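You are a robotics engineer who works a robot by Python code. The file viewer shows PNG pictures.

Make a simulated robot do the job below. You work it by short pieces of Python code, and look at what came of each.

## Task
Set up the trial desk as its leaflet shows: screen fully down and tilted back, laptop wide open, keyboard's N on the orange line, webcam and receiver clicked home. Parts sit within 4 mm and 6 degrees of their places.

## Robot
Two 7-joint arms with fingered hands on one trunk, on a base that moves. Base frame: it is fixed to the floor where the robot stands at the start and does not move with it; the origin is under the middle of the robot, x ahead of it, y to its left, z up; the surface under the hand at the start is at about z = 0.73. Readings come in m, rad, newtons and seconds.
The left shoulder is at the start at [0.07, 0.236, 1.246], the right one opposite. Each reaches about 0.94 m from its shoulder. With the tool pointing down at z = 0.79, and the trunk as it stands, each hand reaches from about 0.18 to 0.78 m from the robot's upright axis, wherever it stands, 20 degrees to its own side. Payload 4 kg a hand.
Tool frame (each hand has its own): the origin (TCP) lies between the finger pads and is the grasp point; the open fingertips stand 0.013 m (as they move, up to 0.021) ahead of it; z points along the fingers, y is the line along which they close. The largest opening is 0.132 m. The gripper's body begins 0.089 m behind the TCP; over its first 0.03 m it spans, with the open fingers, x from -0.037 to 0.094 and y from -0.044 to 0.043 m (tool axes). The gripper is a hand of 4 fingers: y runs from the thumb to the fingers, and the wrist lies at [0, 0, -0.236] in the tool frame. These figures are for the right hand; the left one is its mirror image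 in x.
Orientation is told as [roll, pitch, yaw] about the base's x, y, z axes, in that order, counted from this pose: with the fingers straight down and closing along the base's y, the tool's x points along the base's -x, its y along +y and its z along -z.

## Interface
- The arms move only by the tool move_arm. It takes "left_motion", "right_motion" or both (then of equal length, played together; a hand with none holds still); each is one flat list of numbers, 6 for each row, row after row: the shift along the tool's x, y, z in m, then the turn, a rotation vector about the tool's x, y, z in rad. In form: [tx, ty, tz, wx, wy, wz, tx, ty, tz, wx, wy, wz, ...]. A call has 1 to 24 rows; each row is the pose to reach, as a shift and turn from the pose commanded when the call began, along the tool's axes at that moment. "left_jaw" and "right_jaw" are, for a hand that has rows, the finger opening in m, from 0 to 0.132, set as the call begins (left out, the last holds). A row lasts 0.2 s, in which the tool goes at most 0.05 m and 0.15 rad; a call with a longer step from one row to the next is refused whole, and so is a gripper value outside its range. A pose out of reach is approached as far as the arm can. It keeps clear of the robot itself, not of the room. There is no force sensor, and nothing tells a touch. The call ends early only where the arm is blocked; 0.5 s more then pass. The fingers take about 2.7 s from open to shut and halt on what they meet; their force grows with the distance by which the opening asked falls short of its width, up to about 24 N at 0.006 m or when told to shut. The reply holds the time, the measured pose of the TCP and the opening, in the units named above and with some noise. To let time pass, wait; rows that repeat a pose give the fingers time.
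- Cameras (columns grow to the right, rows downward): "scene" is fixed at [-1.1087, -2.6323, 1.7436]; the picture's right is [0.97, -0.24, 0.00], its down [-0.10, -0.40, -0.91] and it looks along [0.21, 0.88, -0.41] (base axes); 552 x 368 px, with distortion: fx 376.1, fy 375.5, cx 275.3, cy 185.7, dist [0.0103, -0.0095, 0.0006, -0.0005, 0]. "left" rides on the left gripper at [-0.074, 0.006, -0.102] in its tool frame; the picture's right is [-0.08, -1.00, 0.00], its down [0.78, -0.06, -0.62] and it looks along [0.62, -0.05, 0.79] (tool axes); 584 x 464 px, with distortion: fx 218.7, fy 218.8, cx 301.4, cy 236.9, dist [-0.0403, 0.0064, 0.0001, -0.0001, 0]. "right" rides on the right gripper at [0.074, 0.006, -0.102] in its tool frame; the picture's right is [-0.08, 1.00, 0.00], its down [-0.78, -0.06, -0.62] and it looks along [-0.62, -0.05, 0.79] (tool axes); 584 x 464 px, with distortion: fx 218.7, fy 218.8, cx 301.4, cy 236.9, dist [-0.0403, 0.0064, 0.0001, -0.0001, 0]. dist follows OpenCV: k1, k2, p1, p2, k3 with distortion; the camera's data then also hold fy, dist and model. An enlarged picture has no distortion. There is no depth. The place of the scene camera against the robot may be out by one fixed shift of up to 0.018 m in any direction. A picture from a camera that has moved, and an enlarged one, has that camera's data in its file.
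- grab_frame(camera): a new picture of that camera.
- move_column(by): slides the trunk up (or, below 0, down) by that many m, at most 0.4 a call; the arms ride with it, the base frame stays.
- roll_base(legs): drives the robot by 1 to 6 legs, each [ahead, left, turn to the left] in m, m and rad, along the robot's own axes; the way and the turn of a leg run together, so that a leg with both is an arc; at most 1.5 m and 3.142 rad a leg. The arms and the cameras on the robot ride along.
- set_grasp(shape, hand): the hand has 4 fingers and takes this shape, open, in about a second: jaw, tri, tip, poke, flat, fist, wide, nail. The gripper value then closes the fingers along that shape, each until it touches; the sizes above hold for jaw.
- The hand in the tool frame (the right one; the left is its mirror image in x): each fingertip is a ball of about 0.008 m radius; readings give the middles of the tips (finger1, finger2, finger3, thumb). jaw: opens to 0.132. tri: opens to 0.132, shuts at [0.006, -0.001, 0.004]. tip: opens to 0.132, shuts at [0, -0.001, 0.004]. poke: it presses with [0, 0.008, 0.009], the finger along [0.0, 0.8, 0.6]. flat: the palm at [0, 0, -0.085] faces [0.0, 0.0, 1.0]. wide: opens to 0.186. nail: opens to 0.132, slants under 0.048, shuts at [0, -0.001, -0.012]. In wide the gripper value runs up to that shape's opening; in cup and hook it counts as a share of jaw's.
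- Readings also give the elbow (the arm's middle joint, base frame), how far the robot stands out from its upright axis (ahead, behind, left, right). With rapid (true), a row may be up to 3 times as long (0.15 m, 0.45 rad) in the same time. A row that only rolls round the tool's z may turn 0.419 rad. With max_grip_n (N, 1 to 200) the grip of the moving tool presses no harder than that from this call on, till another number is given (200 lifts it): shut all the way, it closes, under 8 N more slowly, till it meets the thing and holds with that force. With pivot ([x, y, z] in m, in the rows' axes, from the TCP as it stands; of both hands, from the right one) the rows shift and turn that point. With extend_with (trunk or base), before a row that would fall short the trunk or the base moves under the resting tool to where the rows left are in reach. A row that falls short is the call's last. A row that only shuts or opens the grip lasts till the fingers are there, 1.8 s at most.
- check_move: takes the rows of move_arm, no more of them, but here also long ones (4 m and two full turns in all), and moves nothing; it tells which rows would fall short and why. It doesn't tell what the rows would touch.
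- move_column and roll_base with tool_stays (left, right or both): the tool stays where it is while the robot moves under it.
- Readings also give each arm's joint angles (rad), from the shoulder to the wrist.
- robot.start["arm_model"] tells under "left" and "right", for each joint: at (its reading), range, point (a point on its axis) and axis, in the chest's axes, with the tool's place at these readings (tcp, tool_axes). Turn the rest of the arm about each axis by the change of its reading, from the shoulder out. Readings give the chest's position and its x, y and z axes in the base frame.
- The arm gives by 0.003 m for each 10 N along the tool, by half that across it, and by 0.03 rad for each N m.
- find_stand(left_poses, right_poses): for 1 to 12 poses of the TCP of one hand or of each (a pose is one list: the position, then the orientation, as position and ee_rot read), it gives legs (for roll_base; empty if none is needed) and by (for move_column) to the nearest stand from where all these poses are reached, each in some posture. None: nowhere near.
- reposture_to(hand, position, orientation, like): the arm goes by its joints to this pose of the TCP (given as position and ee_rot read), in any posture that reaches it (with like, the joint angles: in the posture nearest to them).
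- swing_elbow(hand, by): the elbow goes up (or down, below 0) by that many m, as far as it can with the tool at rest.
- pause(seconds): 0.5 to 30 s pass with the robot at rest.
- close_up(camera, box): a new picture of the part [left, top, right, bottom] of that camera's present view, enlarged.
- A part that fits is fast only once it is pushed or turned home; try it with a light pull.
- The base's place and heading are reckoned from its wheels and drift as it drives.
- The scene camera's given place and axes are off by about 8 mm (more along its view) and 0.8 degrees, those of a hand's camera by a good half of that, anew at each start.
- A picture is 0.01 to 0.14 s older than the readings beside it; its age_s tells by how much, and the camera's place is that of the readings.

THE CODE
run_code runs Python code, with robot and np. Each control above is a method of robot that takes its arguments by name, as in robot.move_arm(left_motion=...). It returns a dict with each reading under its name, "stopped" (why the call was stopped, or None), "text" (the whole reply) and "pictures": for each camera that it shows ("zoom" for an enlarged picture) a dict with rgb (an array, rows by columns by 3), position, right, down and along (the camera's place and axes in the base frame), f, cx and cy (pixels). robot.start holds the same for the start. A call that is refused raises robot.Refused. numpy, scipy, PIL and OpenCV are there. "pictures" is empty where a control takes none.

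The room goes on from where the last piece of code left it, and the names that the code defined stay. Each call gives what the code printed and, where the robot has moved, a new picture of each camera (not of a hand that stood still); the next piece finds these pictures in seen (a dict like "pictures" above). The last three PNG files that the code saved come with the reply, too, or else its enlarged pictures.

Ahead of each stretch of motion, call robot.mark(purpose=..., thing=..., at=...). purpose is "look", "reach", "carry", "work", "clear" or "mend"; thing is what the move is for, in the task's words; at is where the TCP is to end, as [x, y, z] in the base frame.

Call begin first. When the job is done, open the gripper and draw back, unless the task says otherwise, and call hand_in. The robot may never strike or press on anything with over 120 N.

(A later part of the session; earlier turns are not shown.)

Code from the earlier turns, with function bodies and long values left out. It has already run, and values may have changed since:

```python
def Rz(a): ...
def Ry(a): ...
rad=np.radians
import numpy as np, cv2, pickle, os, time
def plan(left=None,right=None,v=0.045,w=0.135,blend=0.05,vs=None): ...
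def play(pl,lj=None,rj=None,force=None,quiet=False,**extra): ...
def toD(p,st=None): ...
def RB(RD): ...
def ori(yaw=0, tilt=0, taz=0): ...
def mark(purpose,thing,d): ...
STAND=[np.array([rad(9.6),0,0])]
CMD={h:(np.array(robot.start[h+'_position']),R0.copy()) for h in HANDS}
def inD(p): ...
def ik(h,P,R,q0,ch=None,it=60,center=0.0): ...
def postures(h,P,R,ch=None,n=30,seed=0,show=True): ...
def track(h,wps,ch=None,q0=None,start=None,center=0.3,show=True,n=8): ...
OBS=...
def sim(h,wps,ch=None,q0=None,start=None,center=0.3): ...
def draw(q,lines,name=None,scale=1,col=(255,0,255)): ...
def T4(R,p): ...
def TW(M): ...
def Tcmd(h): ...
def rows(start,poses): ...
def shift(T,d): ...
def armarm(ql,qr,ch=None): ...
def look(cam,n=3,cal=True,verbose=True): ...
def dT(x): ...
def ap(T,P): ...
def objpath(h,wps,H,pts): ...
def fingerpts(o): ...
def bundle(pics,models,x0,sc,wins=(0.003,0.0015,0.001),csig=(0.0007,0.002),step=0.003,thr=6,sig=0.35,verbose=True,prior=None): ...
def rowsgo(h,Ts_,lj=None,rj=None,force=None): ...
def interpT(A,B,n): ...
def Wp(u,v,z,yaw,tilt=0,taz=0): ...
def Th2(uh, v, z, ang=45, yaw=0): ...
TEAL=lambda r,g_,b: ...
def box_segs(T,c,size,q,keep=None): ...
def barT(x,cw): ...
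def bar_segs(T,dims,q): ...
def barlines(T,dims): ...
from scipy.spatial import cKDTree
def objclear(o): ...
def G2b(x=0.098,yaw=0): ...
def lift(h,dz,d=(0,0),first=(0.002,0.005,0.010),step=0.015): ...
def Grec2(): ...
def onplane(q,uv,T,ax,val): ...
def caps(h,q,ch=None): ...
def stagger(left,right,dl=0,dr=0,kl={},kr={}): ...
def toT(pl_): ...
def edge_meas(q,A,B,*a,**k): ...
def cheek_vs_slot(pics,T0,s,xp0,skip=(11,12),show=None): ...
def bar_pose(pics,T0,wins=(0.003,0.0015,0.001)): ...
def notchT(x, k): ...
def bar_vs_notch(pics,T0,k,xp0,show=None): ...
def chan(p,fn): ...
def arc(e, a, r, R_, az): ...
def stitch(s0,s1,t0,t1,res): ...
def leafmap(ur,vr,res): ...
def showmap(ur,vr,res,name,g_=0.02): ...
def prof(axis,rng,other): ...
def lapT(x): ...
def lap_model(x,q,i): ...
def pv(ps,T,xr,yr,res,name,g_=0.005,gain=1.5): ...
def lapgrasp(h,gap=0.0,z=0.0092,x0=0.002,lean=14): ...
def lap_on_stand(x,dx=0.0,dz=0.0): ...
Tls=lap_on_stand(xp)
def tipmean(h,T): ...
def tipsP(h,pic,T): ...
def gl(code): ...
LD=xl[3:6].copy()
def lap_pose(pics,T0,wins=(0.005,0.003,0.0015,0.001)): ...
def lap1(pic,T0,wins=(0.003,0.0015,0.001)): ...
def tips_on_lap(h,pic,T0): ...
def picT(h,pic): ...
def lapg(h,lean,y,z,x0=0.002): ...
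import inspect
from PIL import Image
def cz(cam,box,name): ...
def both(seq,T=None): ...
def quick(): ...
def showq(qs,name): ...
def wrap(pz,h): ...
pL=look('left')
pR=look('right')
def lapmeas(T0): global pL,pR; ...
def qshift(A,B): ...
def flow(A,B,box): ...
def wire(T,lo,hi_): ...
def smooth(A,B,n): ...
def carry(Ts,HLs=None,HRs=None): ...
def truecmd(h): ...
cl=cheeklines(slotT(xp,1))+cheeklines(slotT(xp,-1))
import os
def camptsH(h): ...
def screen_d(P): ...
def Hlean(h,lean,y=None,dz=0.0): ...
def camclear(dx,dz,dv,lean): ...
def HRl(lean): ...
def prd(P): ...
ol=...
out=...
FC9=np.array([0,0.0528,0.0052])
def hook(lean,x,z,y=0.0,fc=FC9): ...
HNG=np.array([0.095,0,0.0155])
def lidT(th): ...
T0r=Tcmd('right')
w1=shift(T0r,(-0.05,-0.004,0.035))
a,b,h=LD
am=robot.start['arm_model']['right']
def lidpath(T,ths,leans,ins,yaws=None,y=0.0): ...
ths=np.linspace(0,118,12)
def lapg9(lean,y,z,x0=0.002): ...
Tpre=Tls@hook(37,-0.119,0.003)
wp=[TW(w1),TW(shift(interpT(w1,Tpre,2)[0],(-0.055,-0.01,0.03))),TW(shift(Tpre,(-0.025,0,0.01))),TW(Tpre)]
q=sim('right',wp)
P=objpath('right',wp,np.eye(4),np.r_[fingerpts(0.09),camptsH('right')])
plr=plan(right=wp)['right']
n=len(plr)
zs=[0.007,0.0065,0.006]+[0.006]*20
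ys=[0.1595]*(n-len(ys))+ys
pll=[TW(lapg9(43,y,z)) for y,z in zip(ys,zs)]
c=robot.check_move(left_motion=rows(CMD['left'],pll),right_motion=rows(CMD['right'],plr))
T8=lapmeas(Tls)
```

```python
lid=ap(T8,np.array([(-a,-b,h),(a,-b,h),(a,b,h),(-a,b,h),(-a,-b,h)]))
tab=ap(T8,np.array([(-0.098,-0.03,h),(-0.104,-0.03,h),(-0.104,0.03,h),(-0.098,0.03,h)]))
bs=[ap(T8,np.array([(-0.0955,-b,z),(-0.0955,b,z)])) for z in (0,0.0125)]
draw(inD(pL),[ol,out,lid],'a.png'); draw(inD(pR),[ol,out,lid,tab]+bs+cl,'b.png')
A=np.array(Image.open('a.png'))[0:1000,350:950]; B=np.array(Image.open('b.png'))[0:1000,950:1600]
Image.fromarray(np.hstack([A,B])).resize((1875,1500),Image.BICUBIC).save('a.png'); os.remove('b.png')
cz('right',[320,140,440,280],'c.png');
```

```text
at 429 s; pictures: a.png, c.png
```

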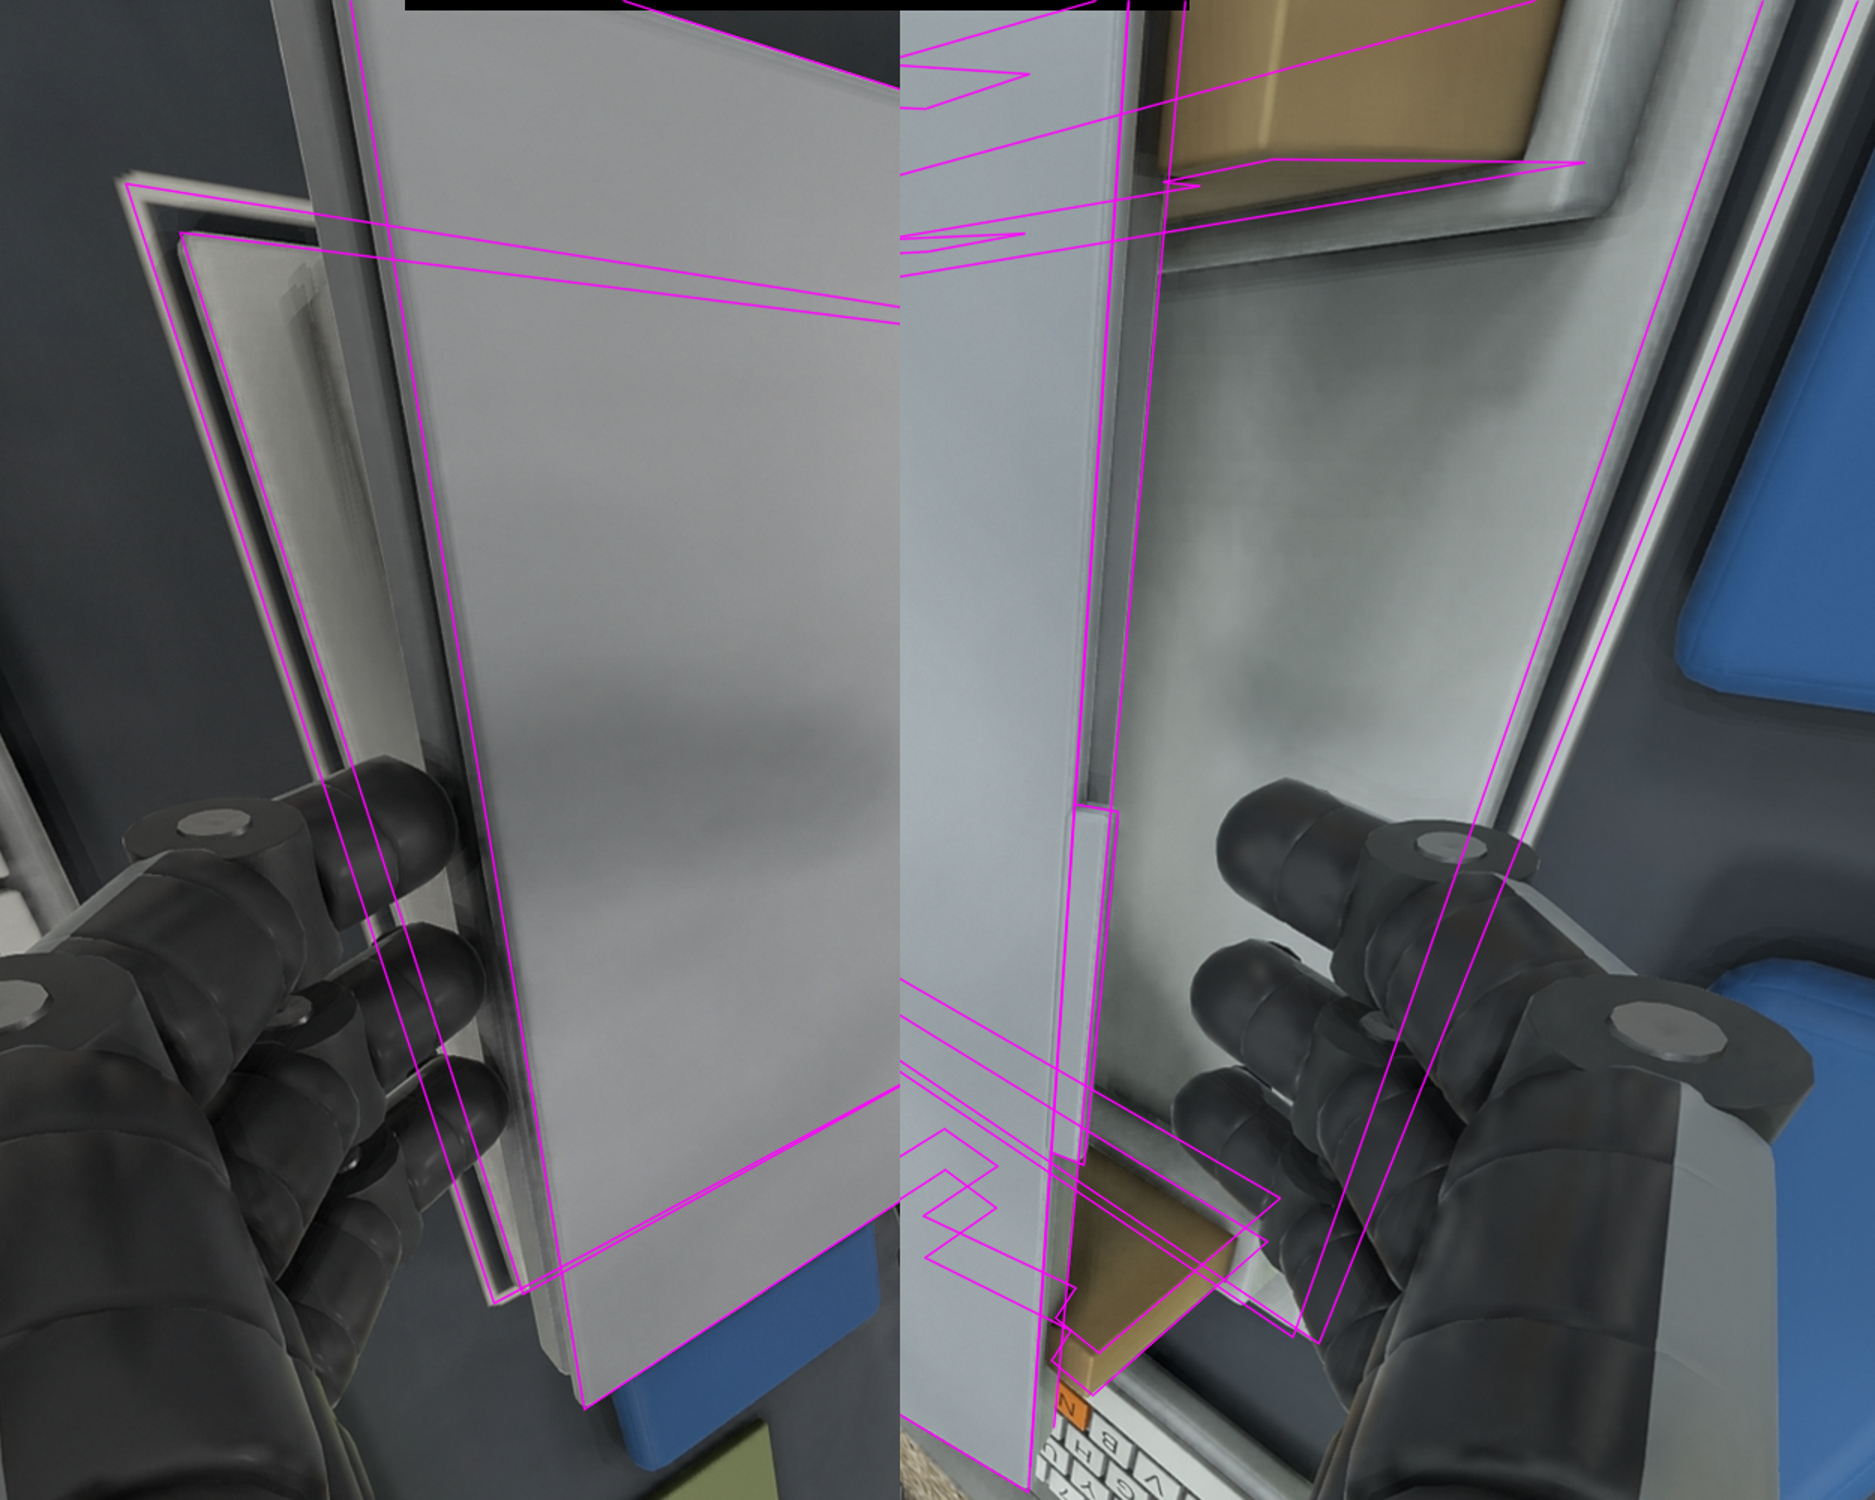

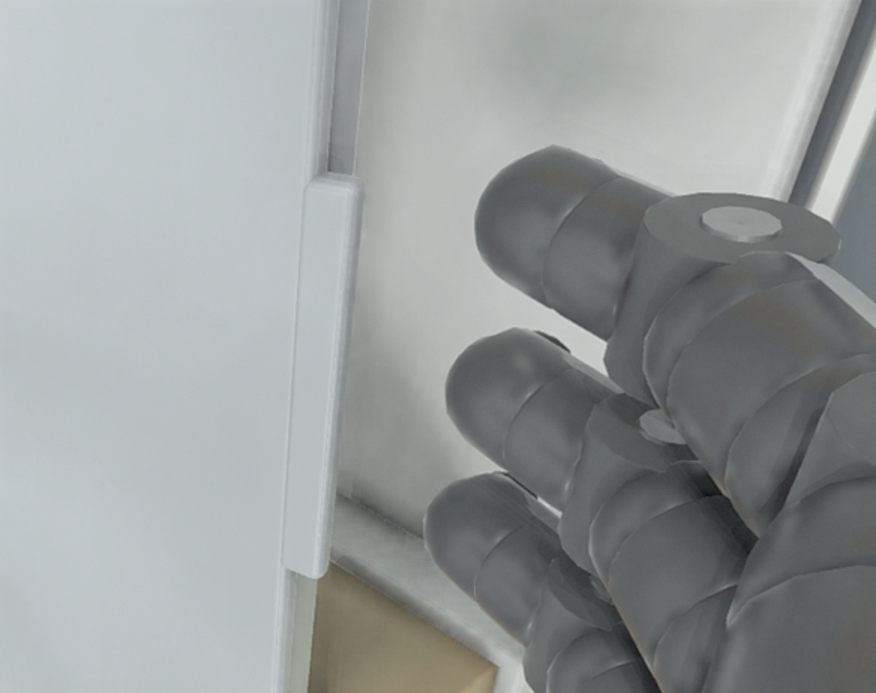

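```python
tipw=ap(picT('right',pR),pR['_tips'][:3].mean(0)); FCr=ap(np.linalg.inv(Tcmd('right')),tipw); print(FCr)
TL=T8.copy(); TL[:3,3]+=np.array([0,-0.0008,0])
def lidpose(th,lean,ins,dz=0.0):
    p=ap(lidT(th),np.array([-0.1043+ins,0,0.0072+dz])); R_=ori(90,lean,0); return TL@T4(R_,p-R_@FCr)
R_rows=[lidpose(0,37,-0.011,-0.003),lidpose(0,37,-0.005,-0.004),lidpose(0,37,-0.001,-0.004),lidpose(0,37,0,-0.003),lidpose(0,37,0,-0.001),lidpose(0.6,37.5,0,0),lidpose(1.8,38,0.0002),lidpose(3.8,39,0.001),lidpose(6.5,40,0.0035),lidpose(10,41,0.006),lidpose(14,42,0.008)]
Lp=[lapg9(43,0.1447,0.006),lapg9(43,0.1441,0.006),lapg9(43,0.146,0.006),lapg9(43,0.153,0.007)]
Lpark=Wp(0.37,0.61,0.93,80,10,270)
sv=CMD['left']; CMD['left']=TW(Lp[-1])
wl=[TW(shift(Lp[-1],(-0.02,0.035,0.025))),Lpark]; pll=plan(left=wl)['left']; ql=sim('left',wl); CMD['left']=sv
pll=[TW(T) for T in Lp]+pll; print(len(pll),len(R_rows))
plr=[TW(T) for T in R_rows]; plr=[plr[0]]*0+plr
while len(plr)<len(pll): plr.append(plr[-1])
qr=track('right',[TW(T) for T in R_rows])[-1][0]; print(armarm(ql,qr))
c=robot.check_move(left_motion=rows(CMD['left'],pll),right_motion=rows(CMD['right'],plr)); print(c['text'][:40])
```

```text
[-0.0001  0.0531  0.0026]
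  worst 0.0000 minmargin 0.27 [ 1.1   1.06 -1.57  2.2  -1.2  -0.34 -0.7 ] elbow [0.26 0.92 1.3 ] j5 [0.39 0.68 1.23]
  clearance {'laptop': (0.09, 'cam')}
20 11
  worst 0.0000 minmargin 0.28 [ 1.13  0.16 -2.15  1.74 -0.36 -1.52 -0.65] elbow [0.4  0.13 1.22] j5 [0.35 0.37 1.08]
(0.119, 'box', 'hand')
every row is in reach
left fingertips at
at 429 s; pictures: scene
```

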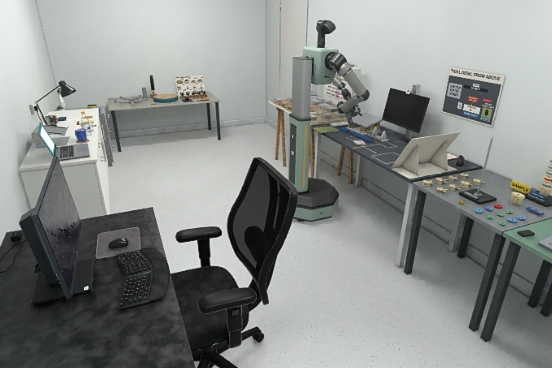

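```python
mark('work','laptop lid',lidpose(118,60,0.014)[:3,3])
r=play({'left':pll[:11],'right':plr[:11]})
pL=look('left',verbose=False); pR=look('right',verbose=False)
def lidlines(T,th):
    a,b,h=LD; M=T@lidT(th)
    return [ap(M,np.array([(-a,-b,z),(a,-b,z),(a,b,z),(-a,b,z),(-a,-b,z)])) for z in (h,0.015)]+[ap(T,np.array([(-0.0955,-b,z),(a,-b,z),(a,b,z),(-0.0955,b,z),(-0.0955,-b,z)])) for z in (0.0125,)]
draw(inD(pL),lidlines(TL,14),'a.png'); draw(inD(pR),lidlines(TL,14),'b.png')
```

```text
left t=431.3 desk=[0.4873 0.5855 0.9049] err_mm=[-1.   0.5  0.5] err_mrad=[ 2. -6. -0.] grip=0.0885 j=[ 1.26  1.09 -1.93  1.94 -0.47 -0.14 -2.01] elbow=[0.26 0.92 1.32]
right t=431.3 desk=[0.5131 0.415  0.8921] err_mm=[-0.9 -1.5 -0.3] err_mrad=[-1.  6.  4.] grip=0.0901 j=[ 1.02  0.1  -2.37  1.65  1.23 -1.5  -2.02] elbow=[0.37 0.15 1.18]
at 431 s; pictures: scene, right, left, z.png, a.png, b.png
```

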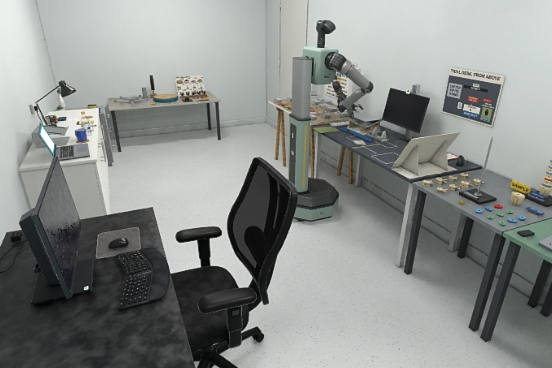

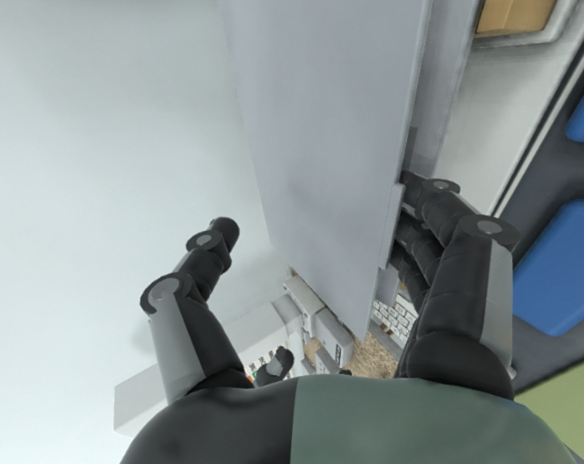

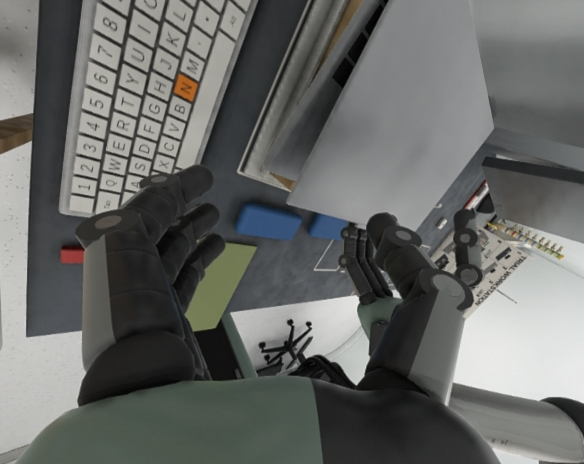

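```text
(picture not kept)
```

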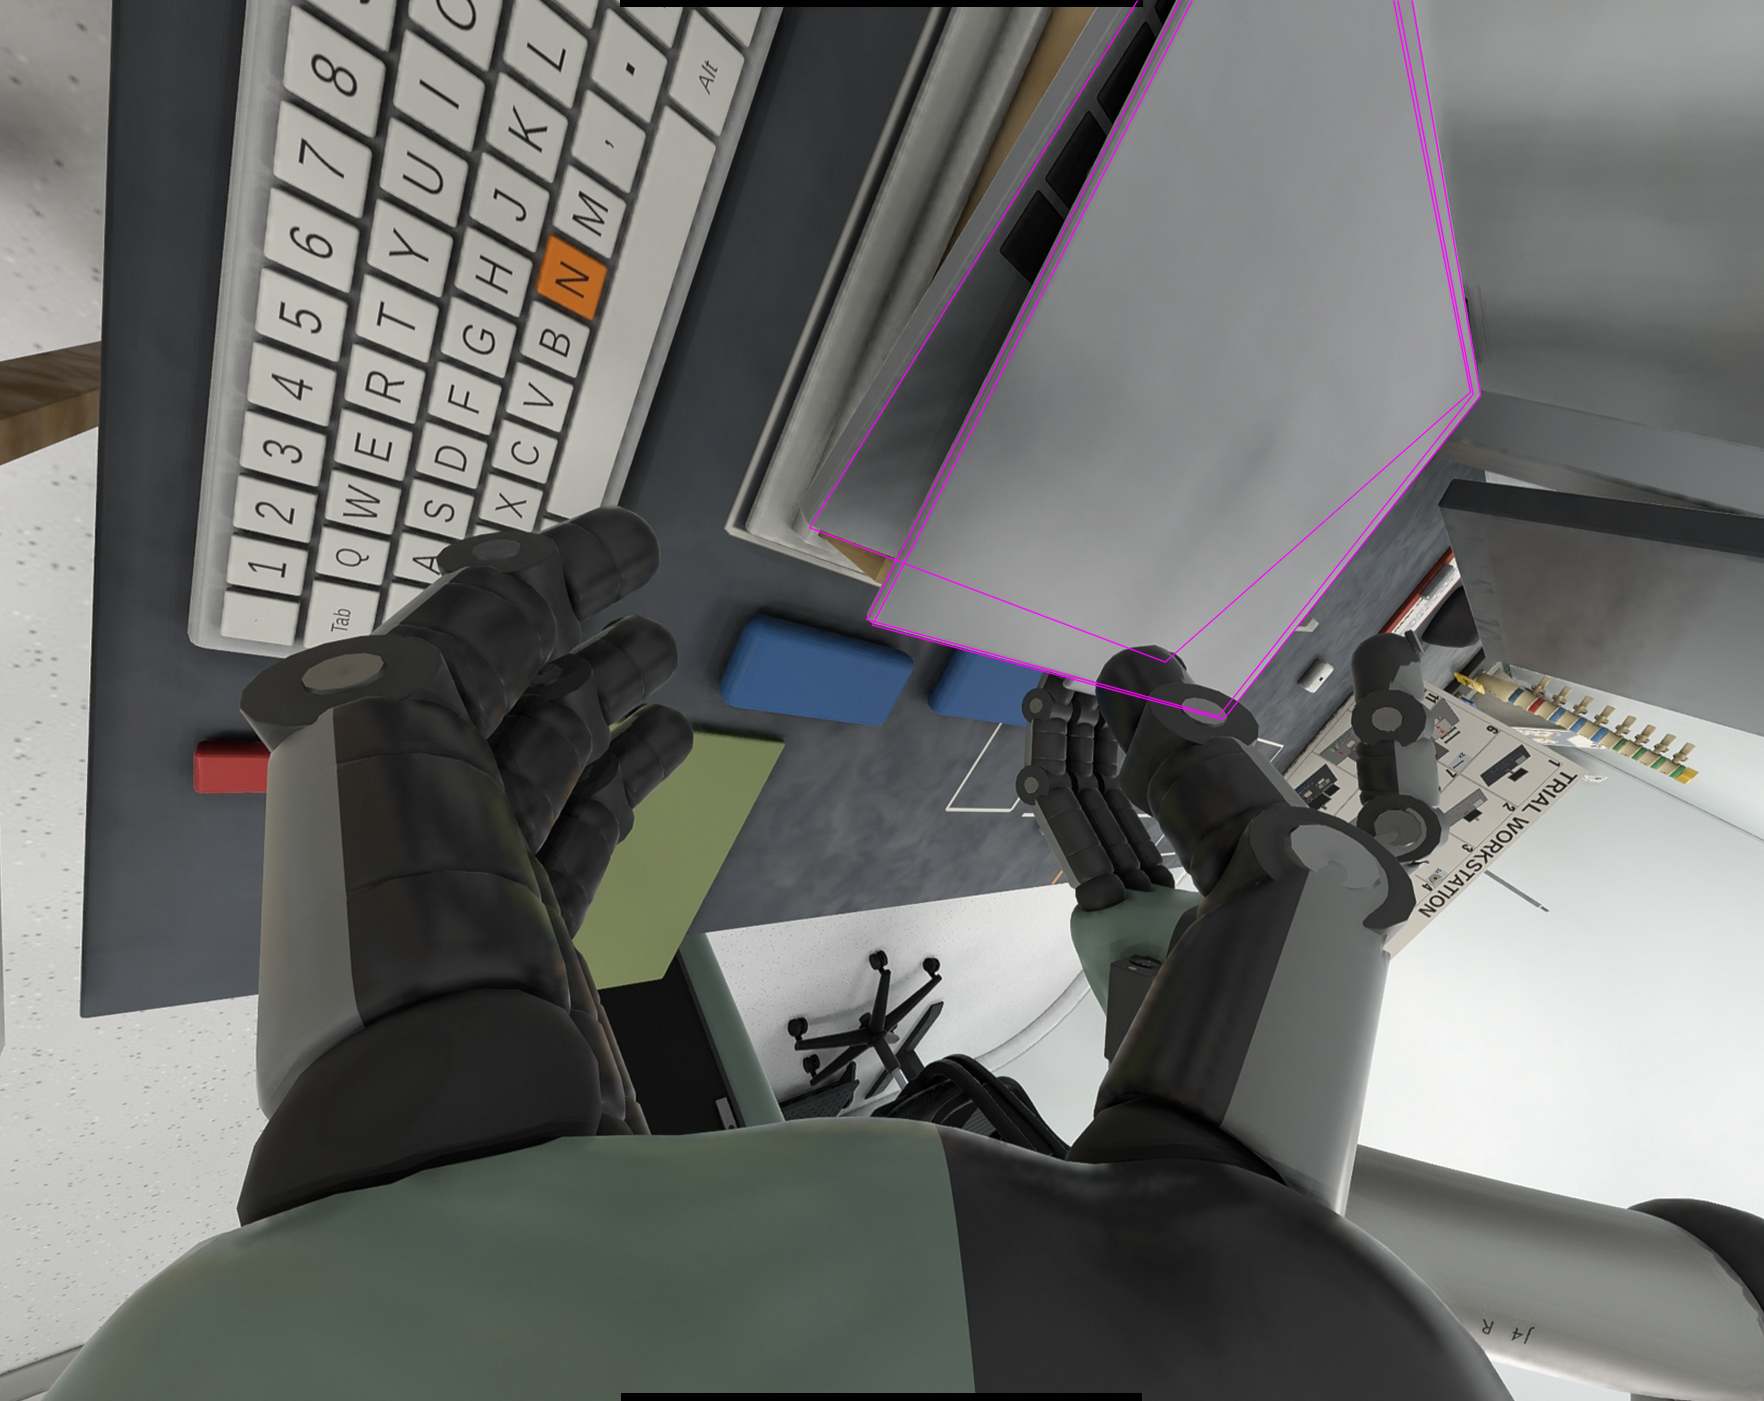

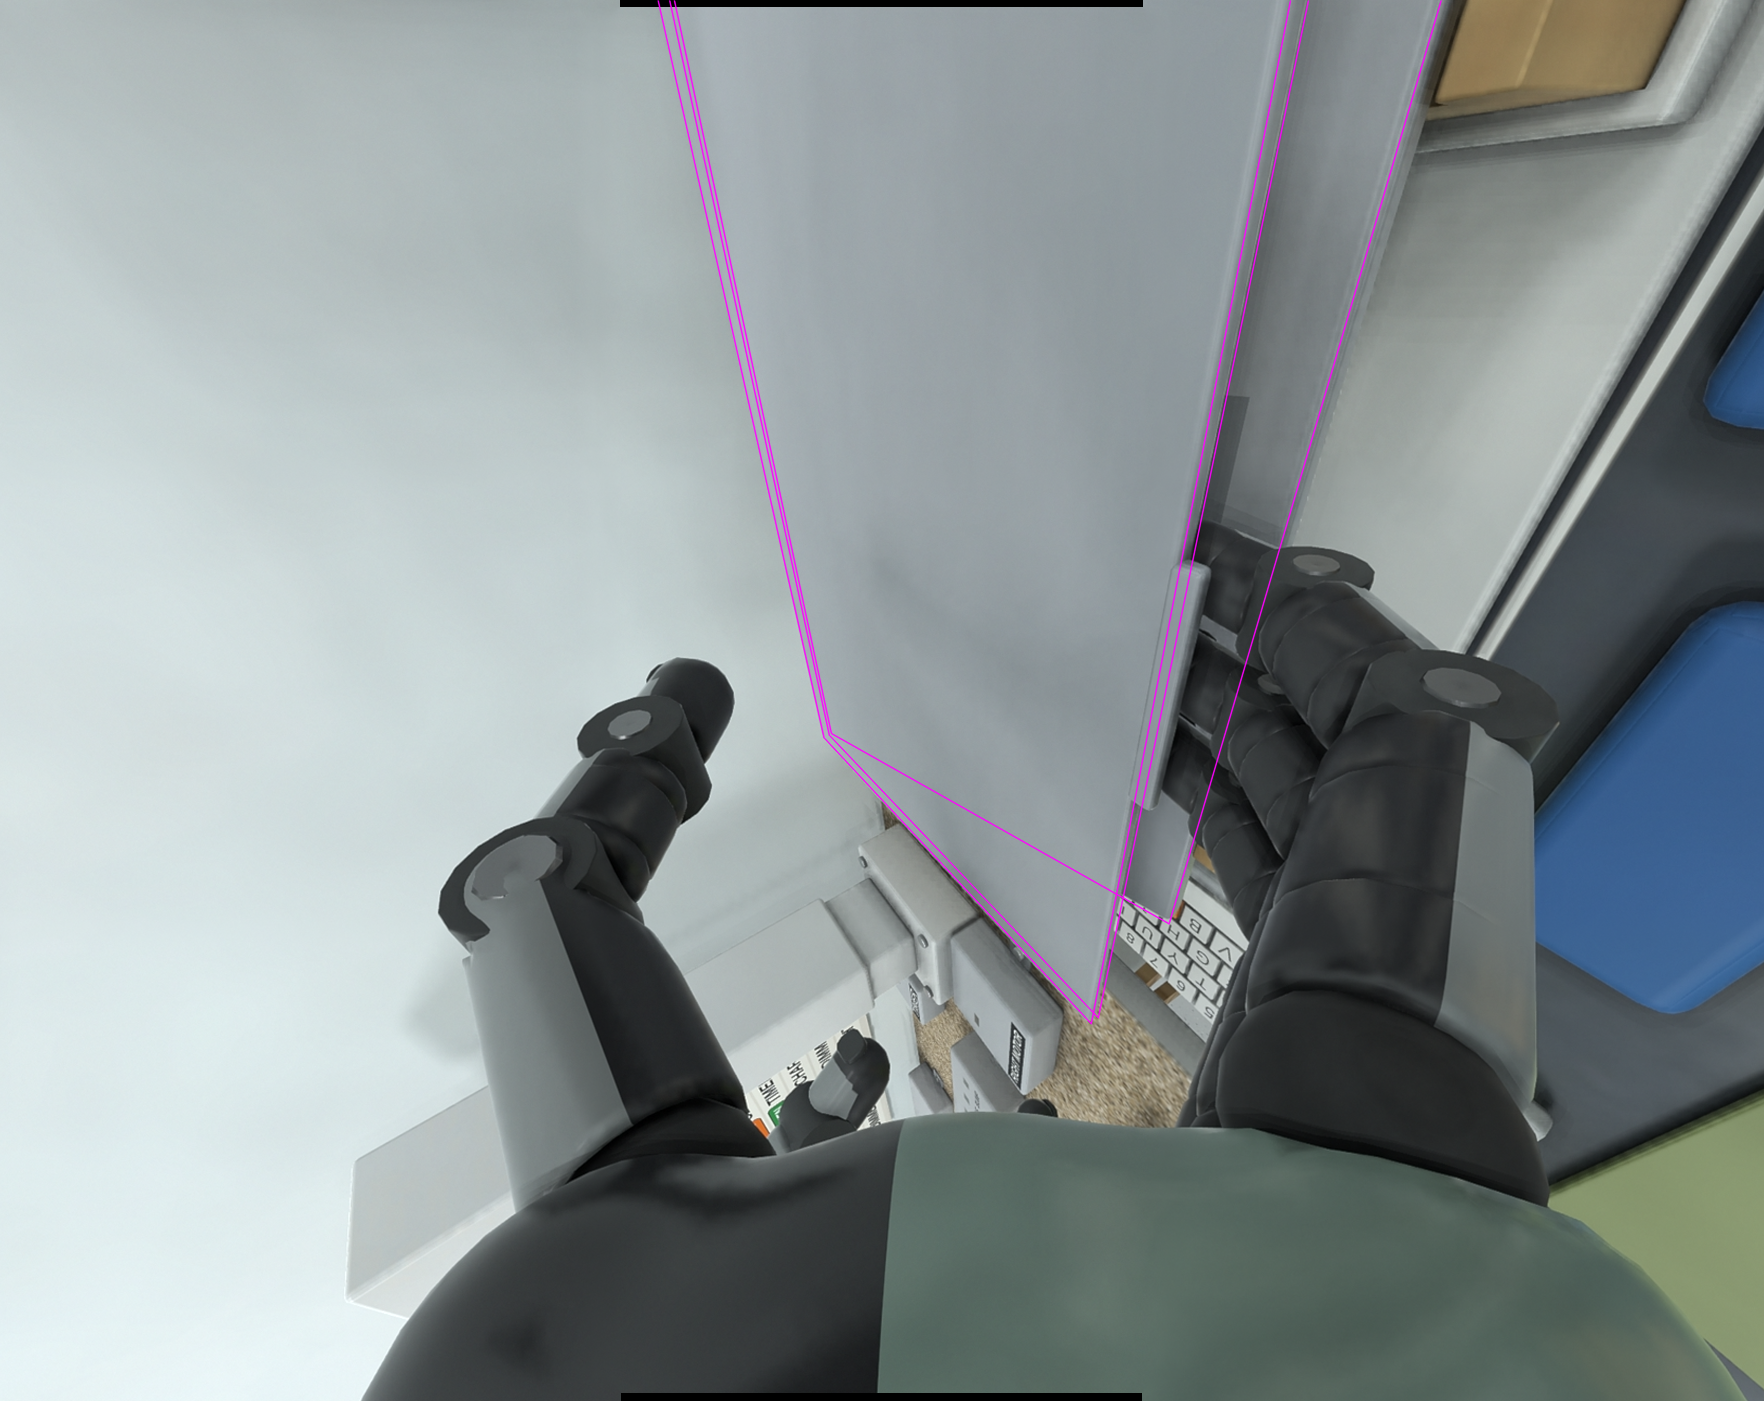

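```python
Lw=Wp(0.47,0.645,0.935,70,25,270)
pll=plan(left=[Lw])['left']; print(len(pll)); ql=sim('left',[Lw])
ths=[14.5,15.5,18,22,28,35,42,49,56,63,70,77,84,90,96,101,105,107.3,108]
R_rows=[lidpose(t,np.interp(t,[14,60,118],[42,52,60]),np.interp(t,[14,60],[0.008,0.015])) for t in ths]
plr=[TW(T) for T in R_rows]; qr=sim('right',plr); print(armarm(ql,qr))
while len(pll)<len(plr): pll.append(pll[-1])
for i in range(0,8):
    Tl_=T4(RB(np.eye(3)).T@pll[i][1],toD(pll[i][0])); print(ths[i],np.round(ap(np.linalg.inv(TL@lidT(ths[i]))@Tl_,np.array([[0,-0.054,0.004],[0,-0.08,-0.03]])),3).tolist())
c=robot.check_move(left_motion=rows(CMD['left'],pll),right_motion=rows(CMD['right'],plr)); print(c['text'][:200])
```

```text
9
  worst 0.0000 minmargin 0.43 [ 1.06  1.12 -1.44  1.82 -1.04  0.06 -1.3 ] elbow [0.25 0.93 1.3 ] j5 [0.47 0.77 1.22]
  clearance {}
  worst 0.0000 minmargin 0.20 [ 1.47  0.22 -2.    1.7  -0.45 -1.39 -0.71] elbow [0.43 0.11 1.34] j5 [0.47 0.37 1.22]
  clearance {'screen': (0.113, 'cam')}
(0.198, 'box', 'hand')
14.5 [[-0.069, 0.129, 0.09], [-0.066, 0.126, 0.132]]
15.5 [[-0.068, 0.137, 0.089], [-0.063, 0.134, 0.131]]
18 [[-0.069, 0.148, 0.084], [-0.061, 0.146, 0.126]]
22 [[-0.071, 0.16, 0.074], [-0.063, 0.159, 0.116]]
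28 [[-0.075, 0.172, 0.058], [-0.068, 0.172, 0.1]]
35 [[-0.078, 0.184, 0.038], [-0.073, 0.186, 0.081]]
42 [[-0.08, 0.197, 0.018], [-0.076, 0.201, 0.06]]
49 [[-0.079, 0.207, -0.003], [-0.078, 0.212, 0.039]]
every row is in reach
left fingertips at the last pose, as now bent (base frame): [[0.265, 0.77, 0.914], [0.262, 0.75, 0.923], [0.259, 0.729, 0.932], [0.368, 0.741, 0.939]]
right fingertips at the las
at 431 s; pictures: scene
```

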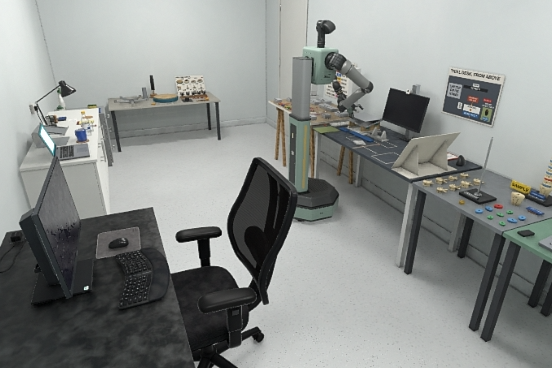

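```python
r=play({'left':pll,'right':plr}); print(r['stopped'])
pL=look('left',verbose=False); pR=look('right',verbose=False)
draw(inD(pL),lidlines(TL,108),'a.png'); draw(inD(pR),lidlines(TL,108),'b.png')
```

```text
left t=436.3 desk=[0.471  0.645  0.9335] err_mm=[ 1.   0.3 -1.5] err_mrad=[ 4. -1.  2.] grip=0.0885 j=[ 1.39  1.12 -1.87  1.87 -0.86  0.12 -1.22] elbow=[0.26 0.93 1.34]
right t=436.3 desk=[0.6924 0.4203 1.0947] err_mm=[-0.3  0.5  0.5] err_mrad=[-3.  5. -4.] grip=0.0885 j=[ 1.31  0.28 -2.    1.71  0.6  -1.4  -1.75] elbow=[0.41 0.09 1.28]
None
at 436 s; pictures: scene, right, left, z.png, a.png, b.png
```

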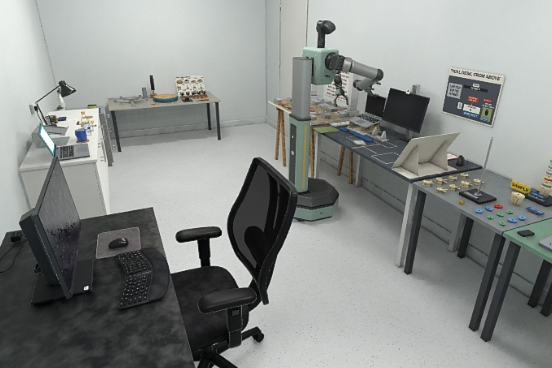

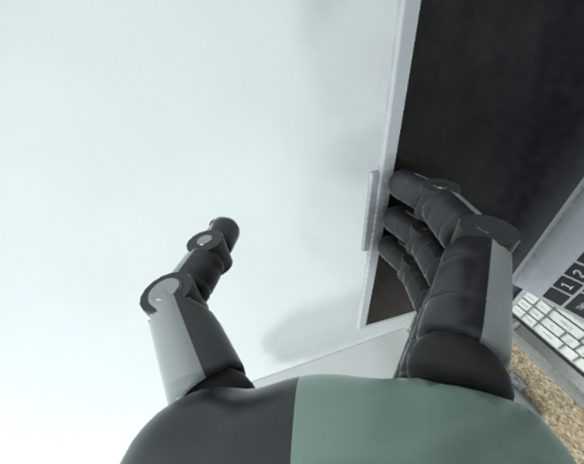

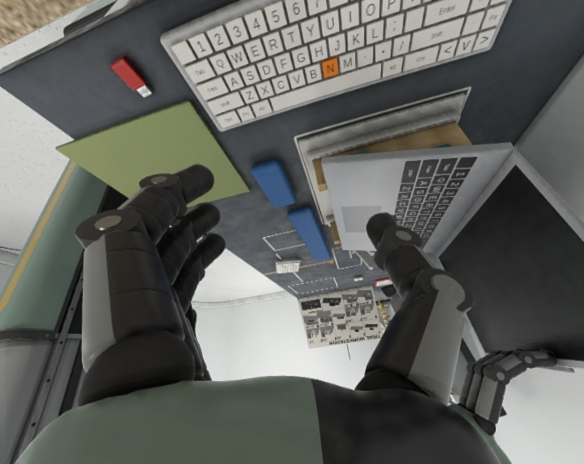

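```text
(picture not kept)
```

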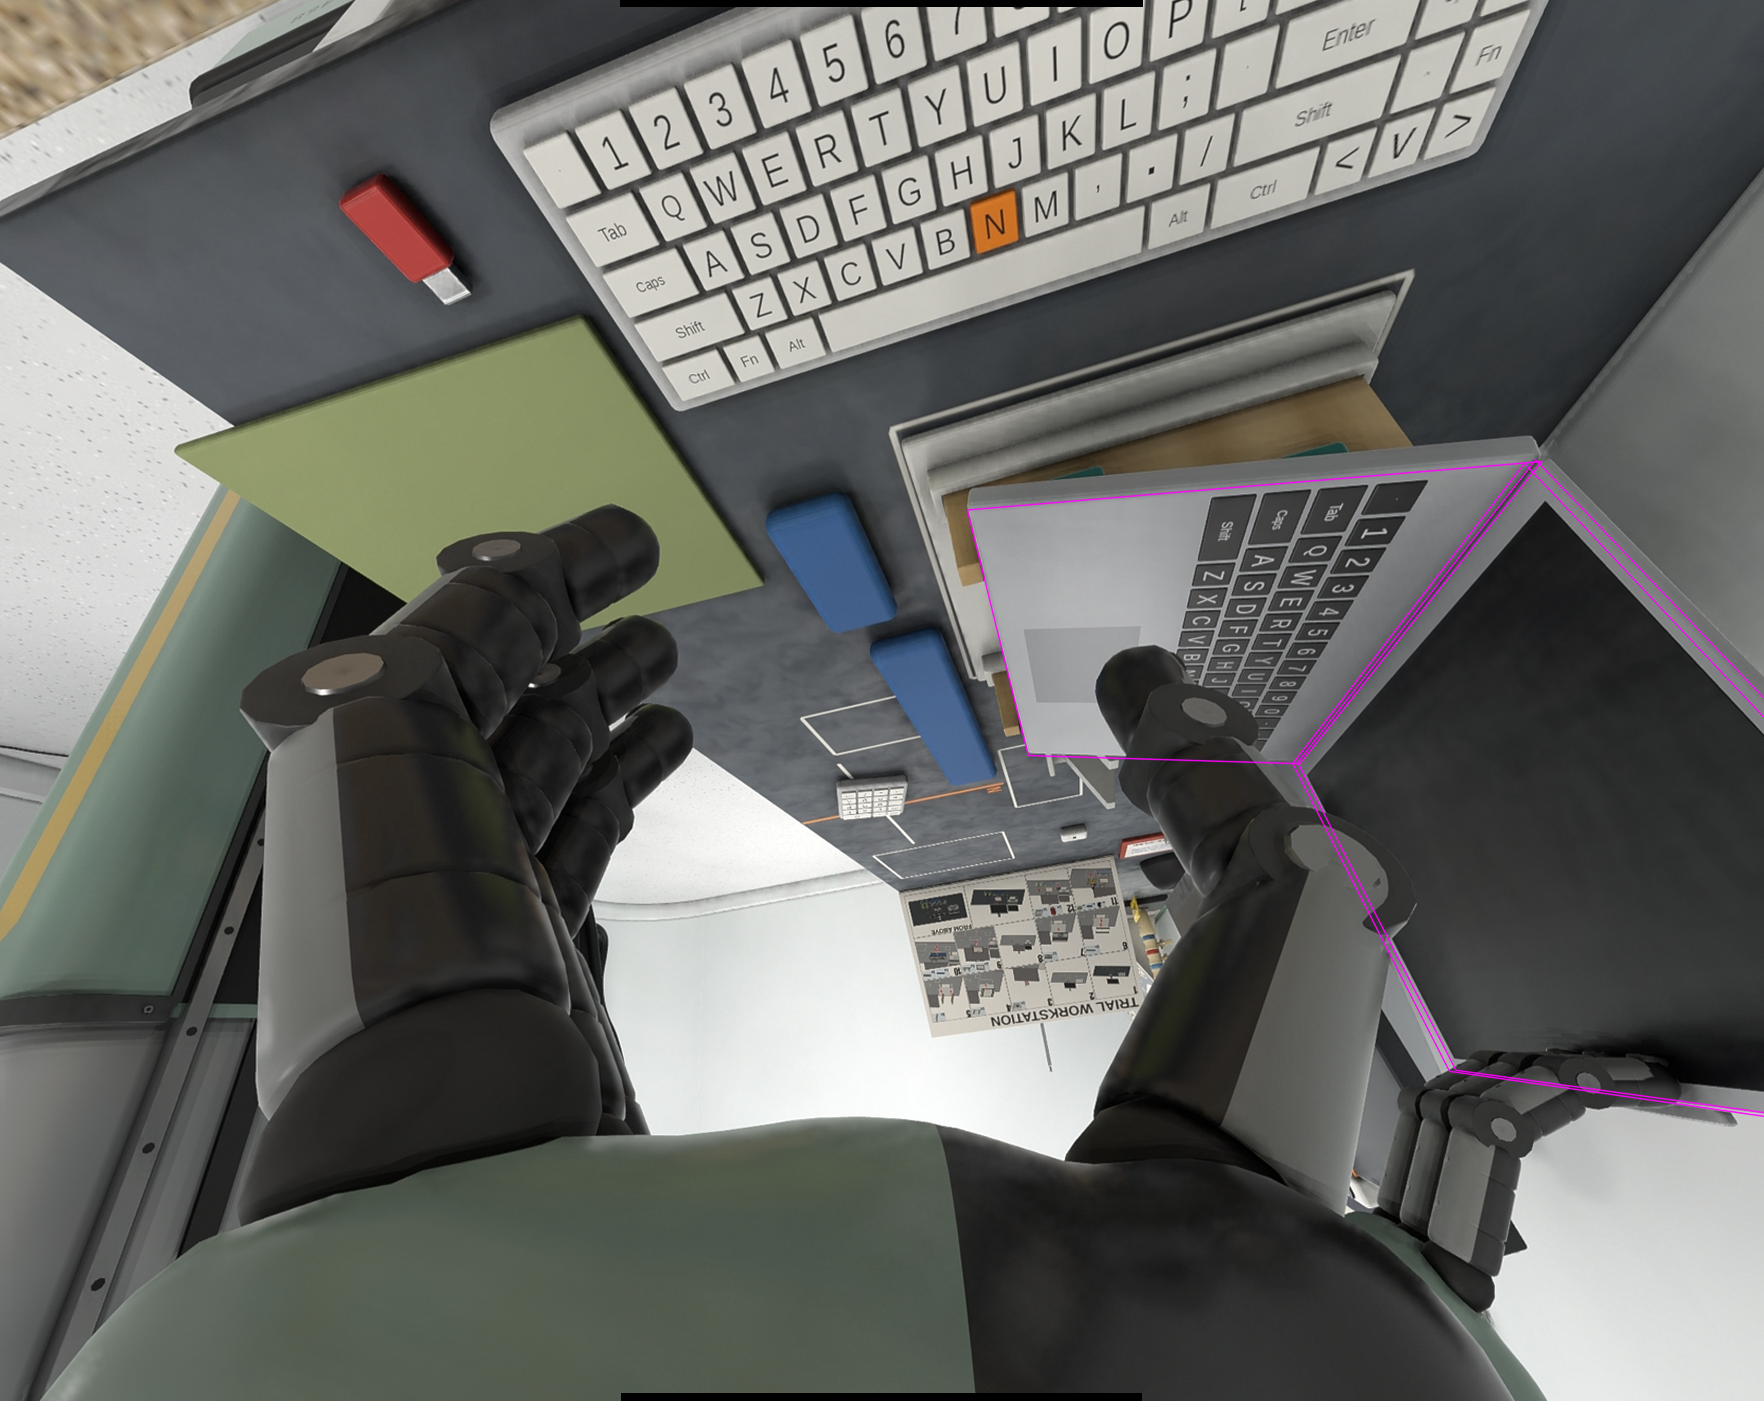

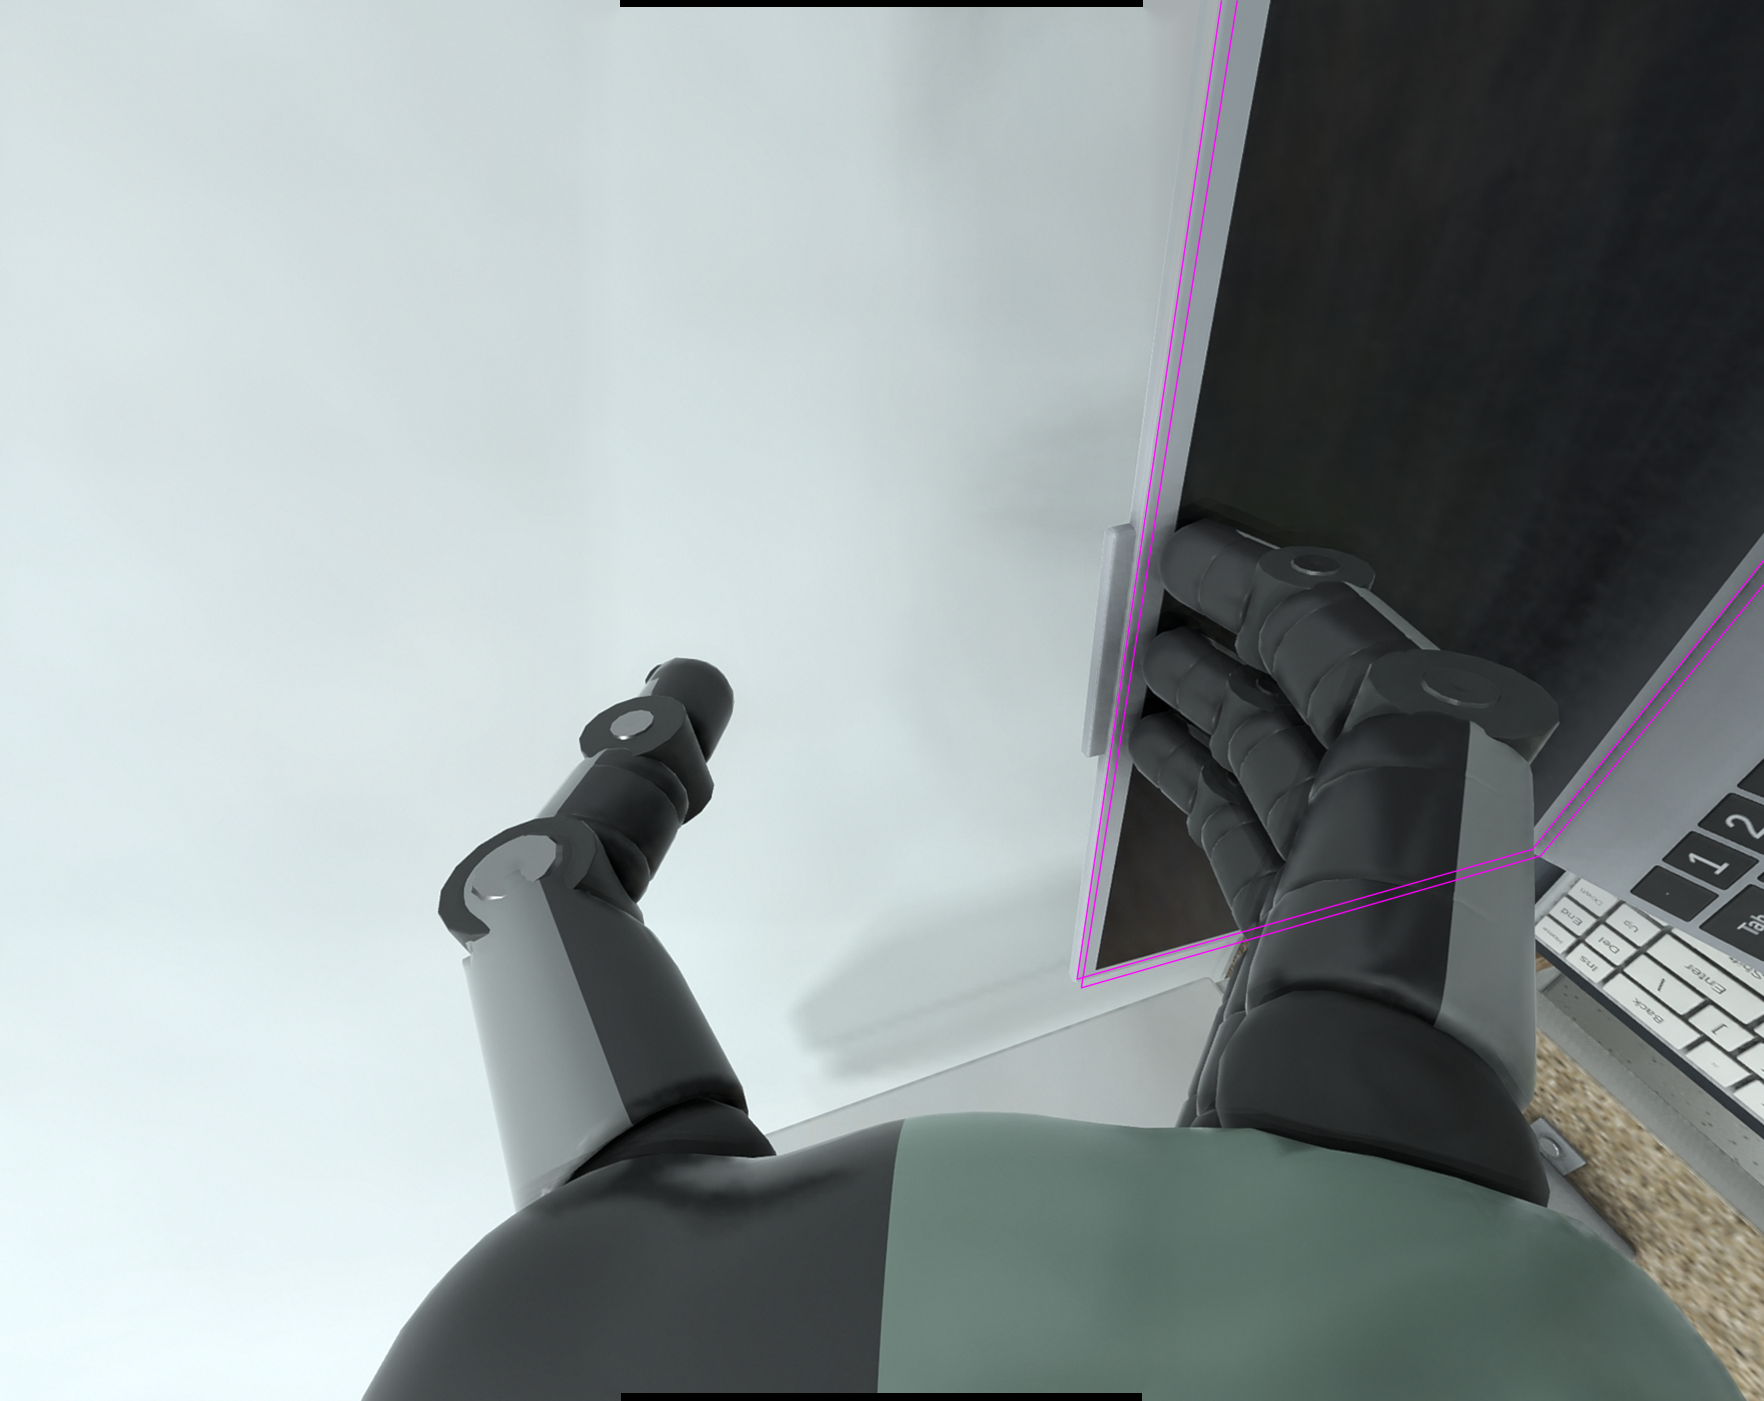

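```python
def open_model(x,q,i):
    T=TL@dT(x[:6]); a,b,h=LD; M=T@lidT(x[6]); c=ap(np.linalg.inv(T),q['position']); out=[]
    P=ap(T,np.array([(-0.0955,-b,0.0125),(-0.0955,b,0.0125),(a-0.01,-b,0.0125),(-0.0955,-b,0.0125),(-0.0955,b,0.001),(a-0.003,b,0.001)]))
    out+=[(P[0],P[1],0),(P[2],P[3],0),(P[4],P[5],0)]
    # the black display's rim
    m=x[7]; D=ap(M,np.array([(-a+x[8],-b+m,0.0148),(a-x[9],-b+m,0.0148),(a-x[9],b-m,0.0148),(-a+x[8],b-m,0.0148)]))
    out+=[(D[k],D[(k+1)%4],0) for k in range(4)]
    return out
xo,_=bundle([pL,pR],[(open_model,None)],np.r_[np.zeros(6),108.5,0.008,0.008,0.008],[0.001]*3+[0.005]*3+[1,0.001,0.001,0.001],wins=(0.004,0.002,0.001),prior=lambda x:np.r_[x[:3]/0.003,x[3:6]/0.01])
R_rows=[lidpose(t,np.interp(t,[14,60,118],[42,52,60]),0.015) for t in (110,112.5,114.5,116,117)]
r=rowsgo('right',R_rows); pL=look('left',verbose=False); pR=look('right',verbose=False)
x0=xo.copy(); x0[6]+=9
xo2,_=bundle([pL,pR],[(open_model,None)],x0,[0.001]*3+[0.005]*3+[1,0.001,0.001,0.001],wins=(0.004,0.002,0.001),prior=lambda x:np.r_[x[:3]/0.005,x[3:6]/0.03,(x[7:]-xo[7:])/0.0002])
draw(inD(pL),lidlines(TL,117),'a.png')
```

```text
x [0.00169, 0.0033, 0.00351, -0.00053, 0.00133, -0.00101, 108.22888, 0.00774, 0.01006, 0.00048]
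 sd [0.00064, 0.00059, 0.00075, 0.00162, 0.00254, 0.00148, 0.15295, 0.00023, 0.00043, 0.00033]
 cams [[0.3, -0.6, 0.0, -0.6, -1.1, -0.2], [-0.4, 0.4, -0.2, 0.5, 1.5, 1.0]] n 463 med 0.06
right t=437.8 desk=[0.7196 0.4202 1.0923] err_mm=[-0.7 -0.1  0.4] err_mrad=[-3. 10.  3.] grip=0.0901 j=[ 1.27  0.28 -1.94  1.62  0.54 -1.32 -1.75] elbow=[0.41 0.09 1.28]
  doubtful matches dropped [-2.1 10.5 -1.3  1.9 -3.8 -3.7]
 x [0.00397, 0.00688, 0.00248, 0.00648, 0.02081, 0.00203, 115.68871, 0.00782, 0.0102, 0.00064]
 sd [0.00065, 0.00061, 0.00063, 0.00171, 0.0025, 0.0015, 0.17821, 0.00014, 0.00017, 0.00014]
 cams [[0.7, -0.1, -1.1, 0.9, 3.2, 2.5], [-0.8, -0.0, 1.0, 2.5, -1.3, -0.0]] n 419 med 0.15
at 438 s; pictures: scene, right, z.png, a.png
```

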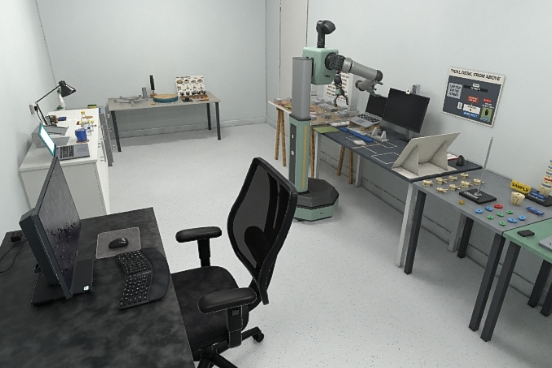

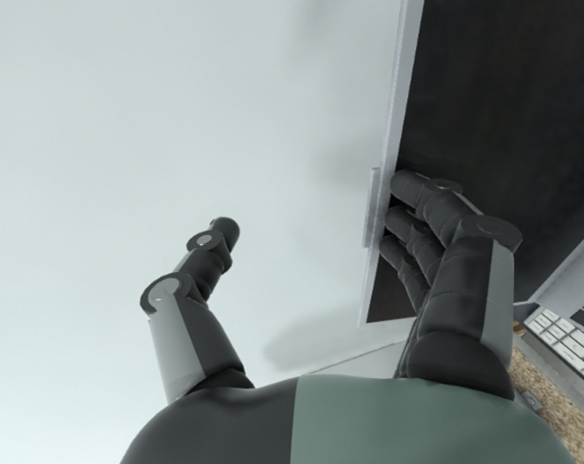

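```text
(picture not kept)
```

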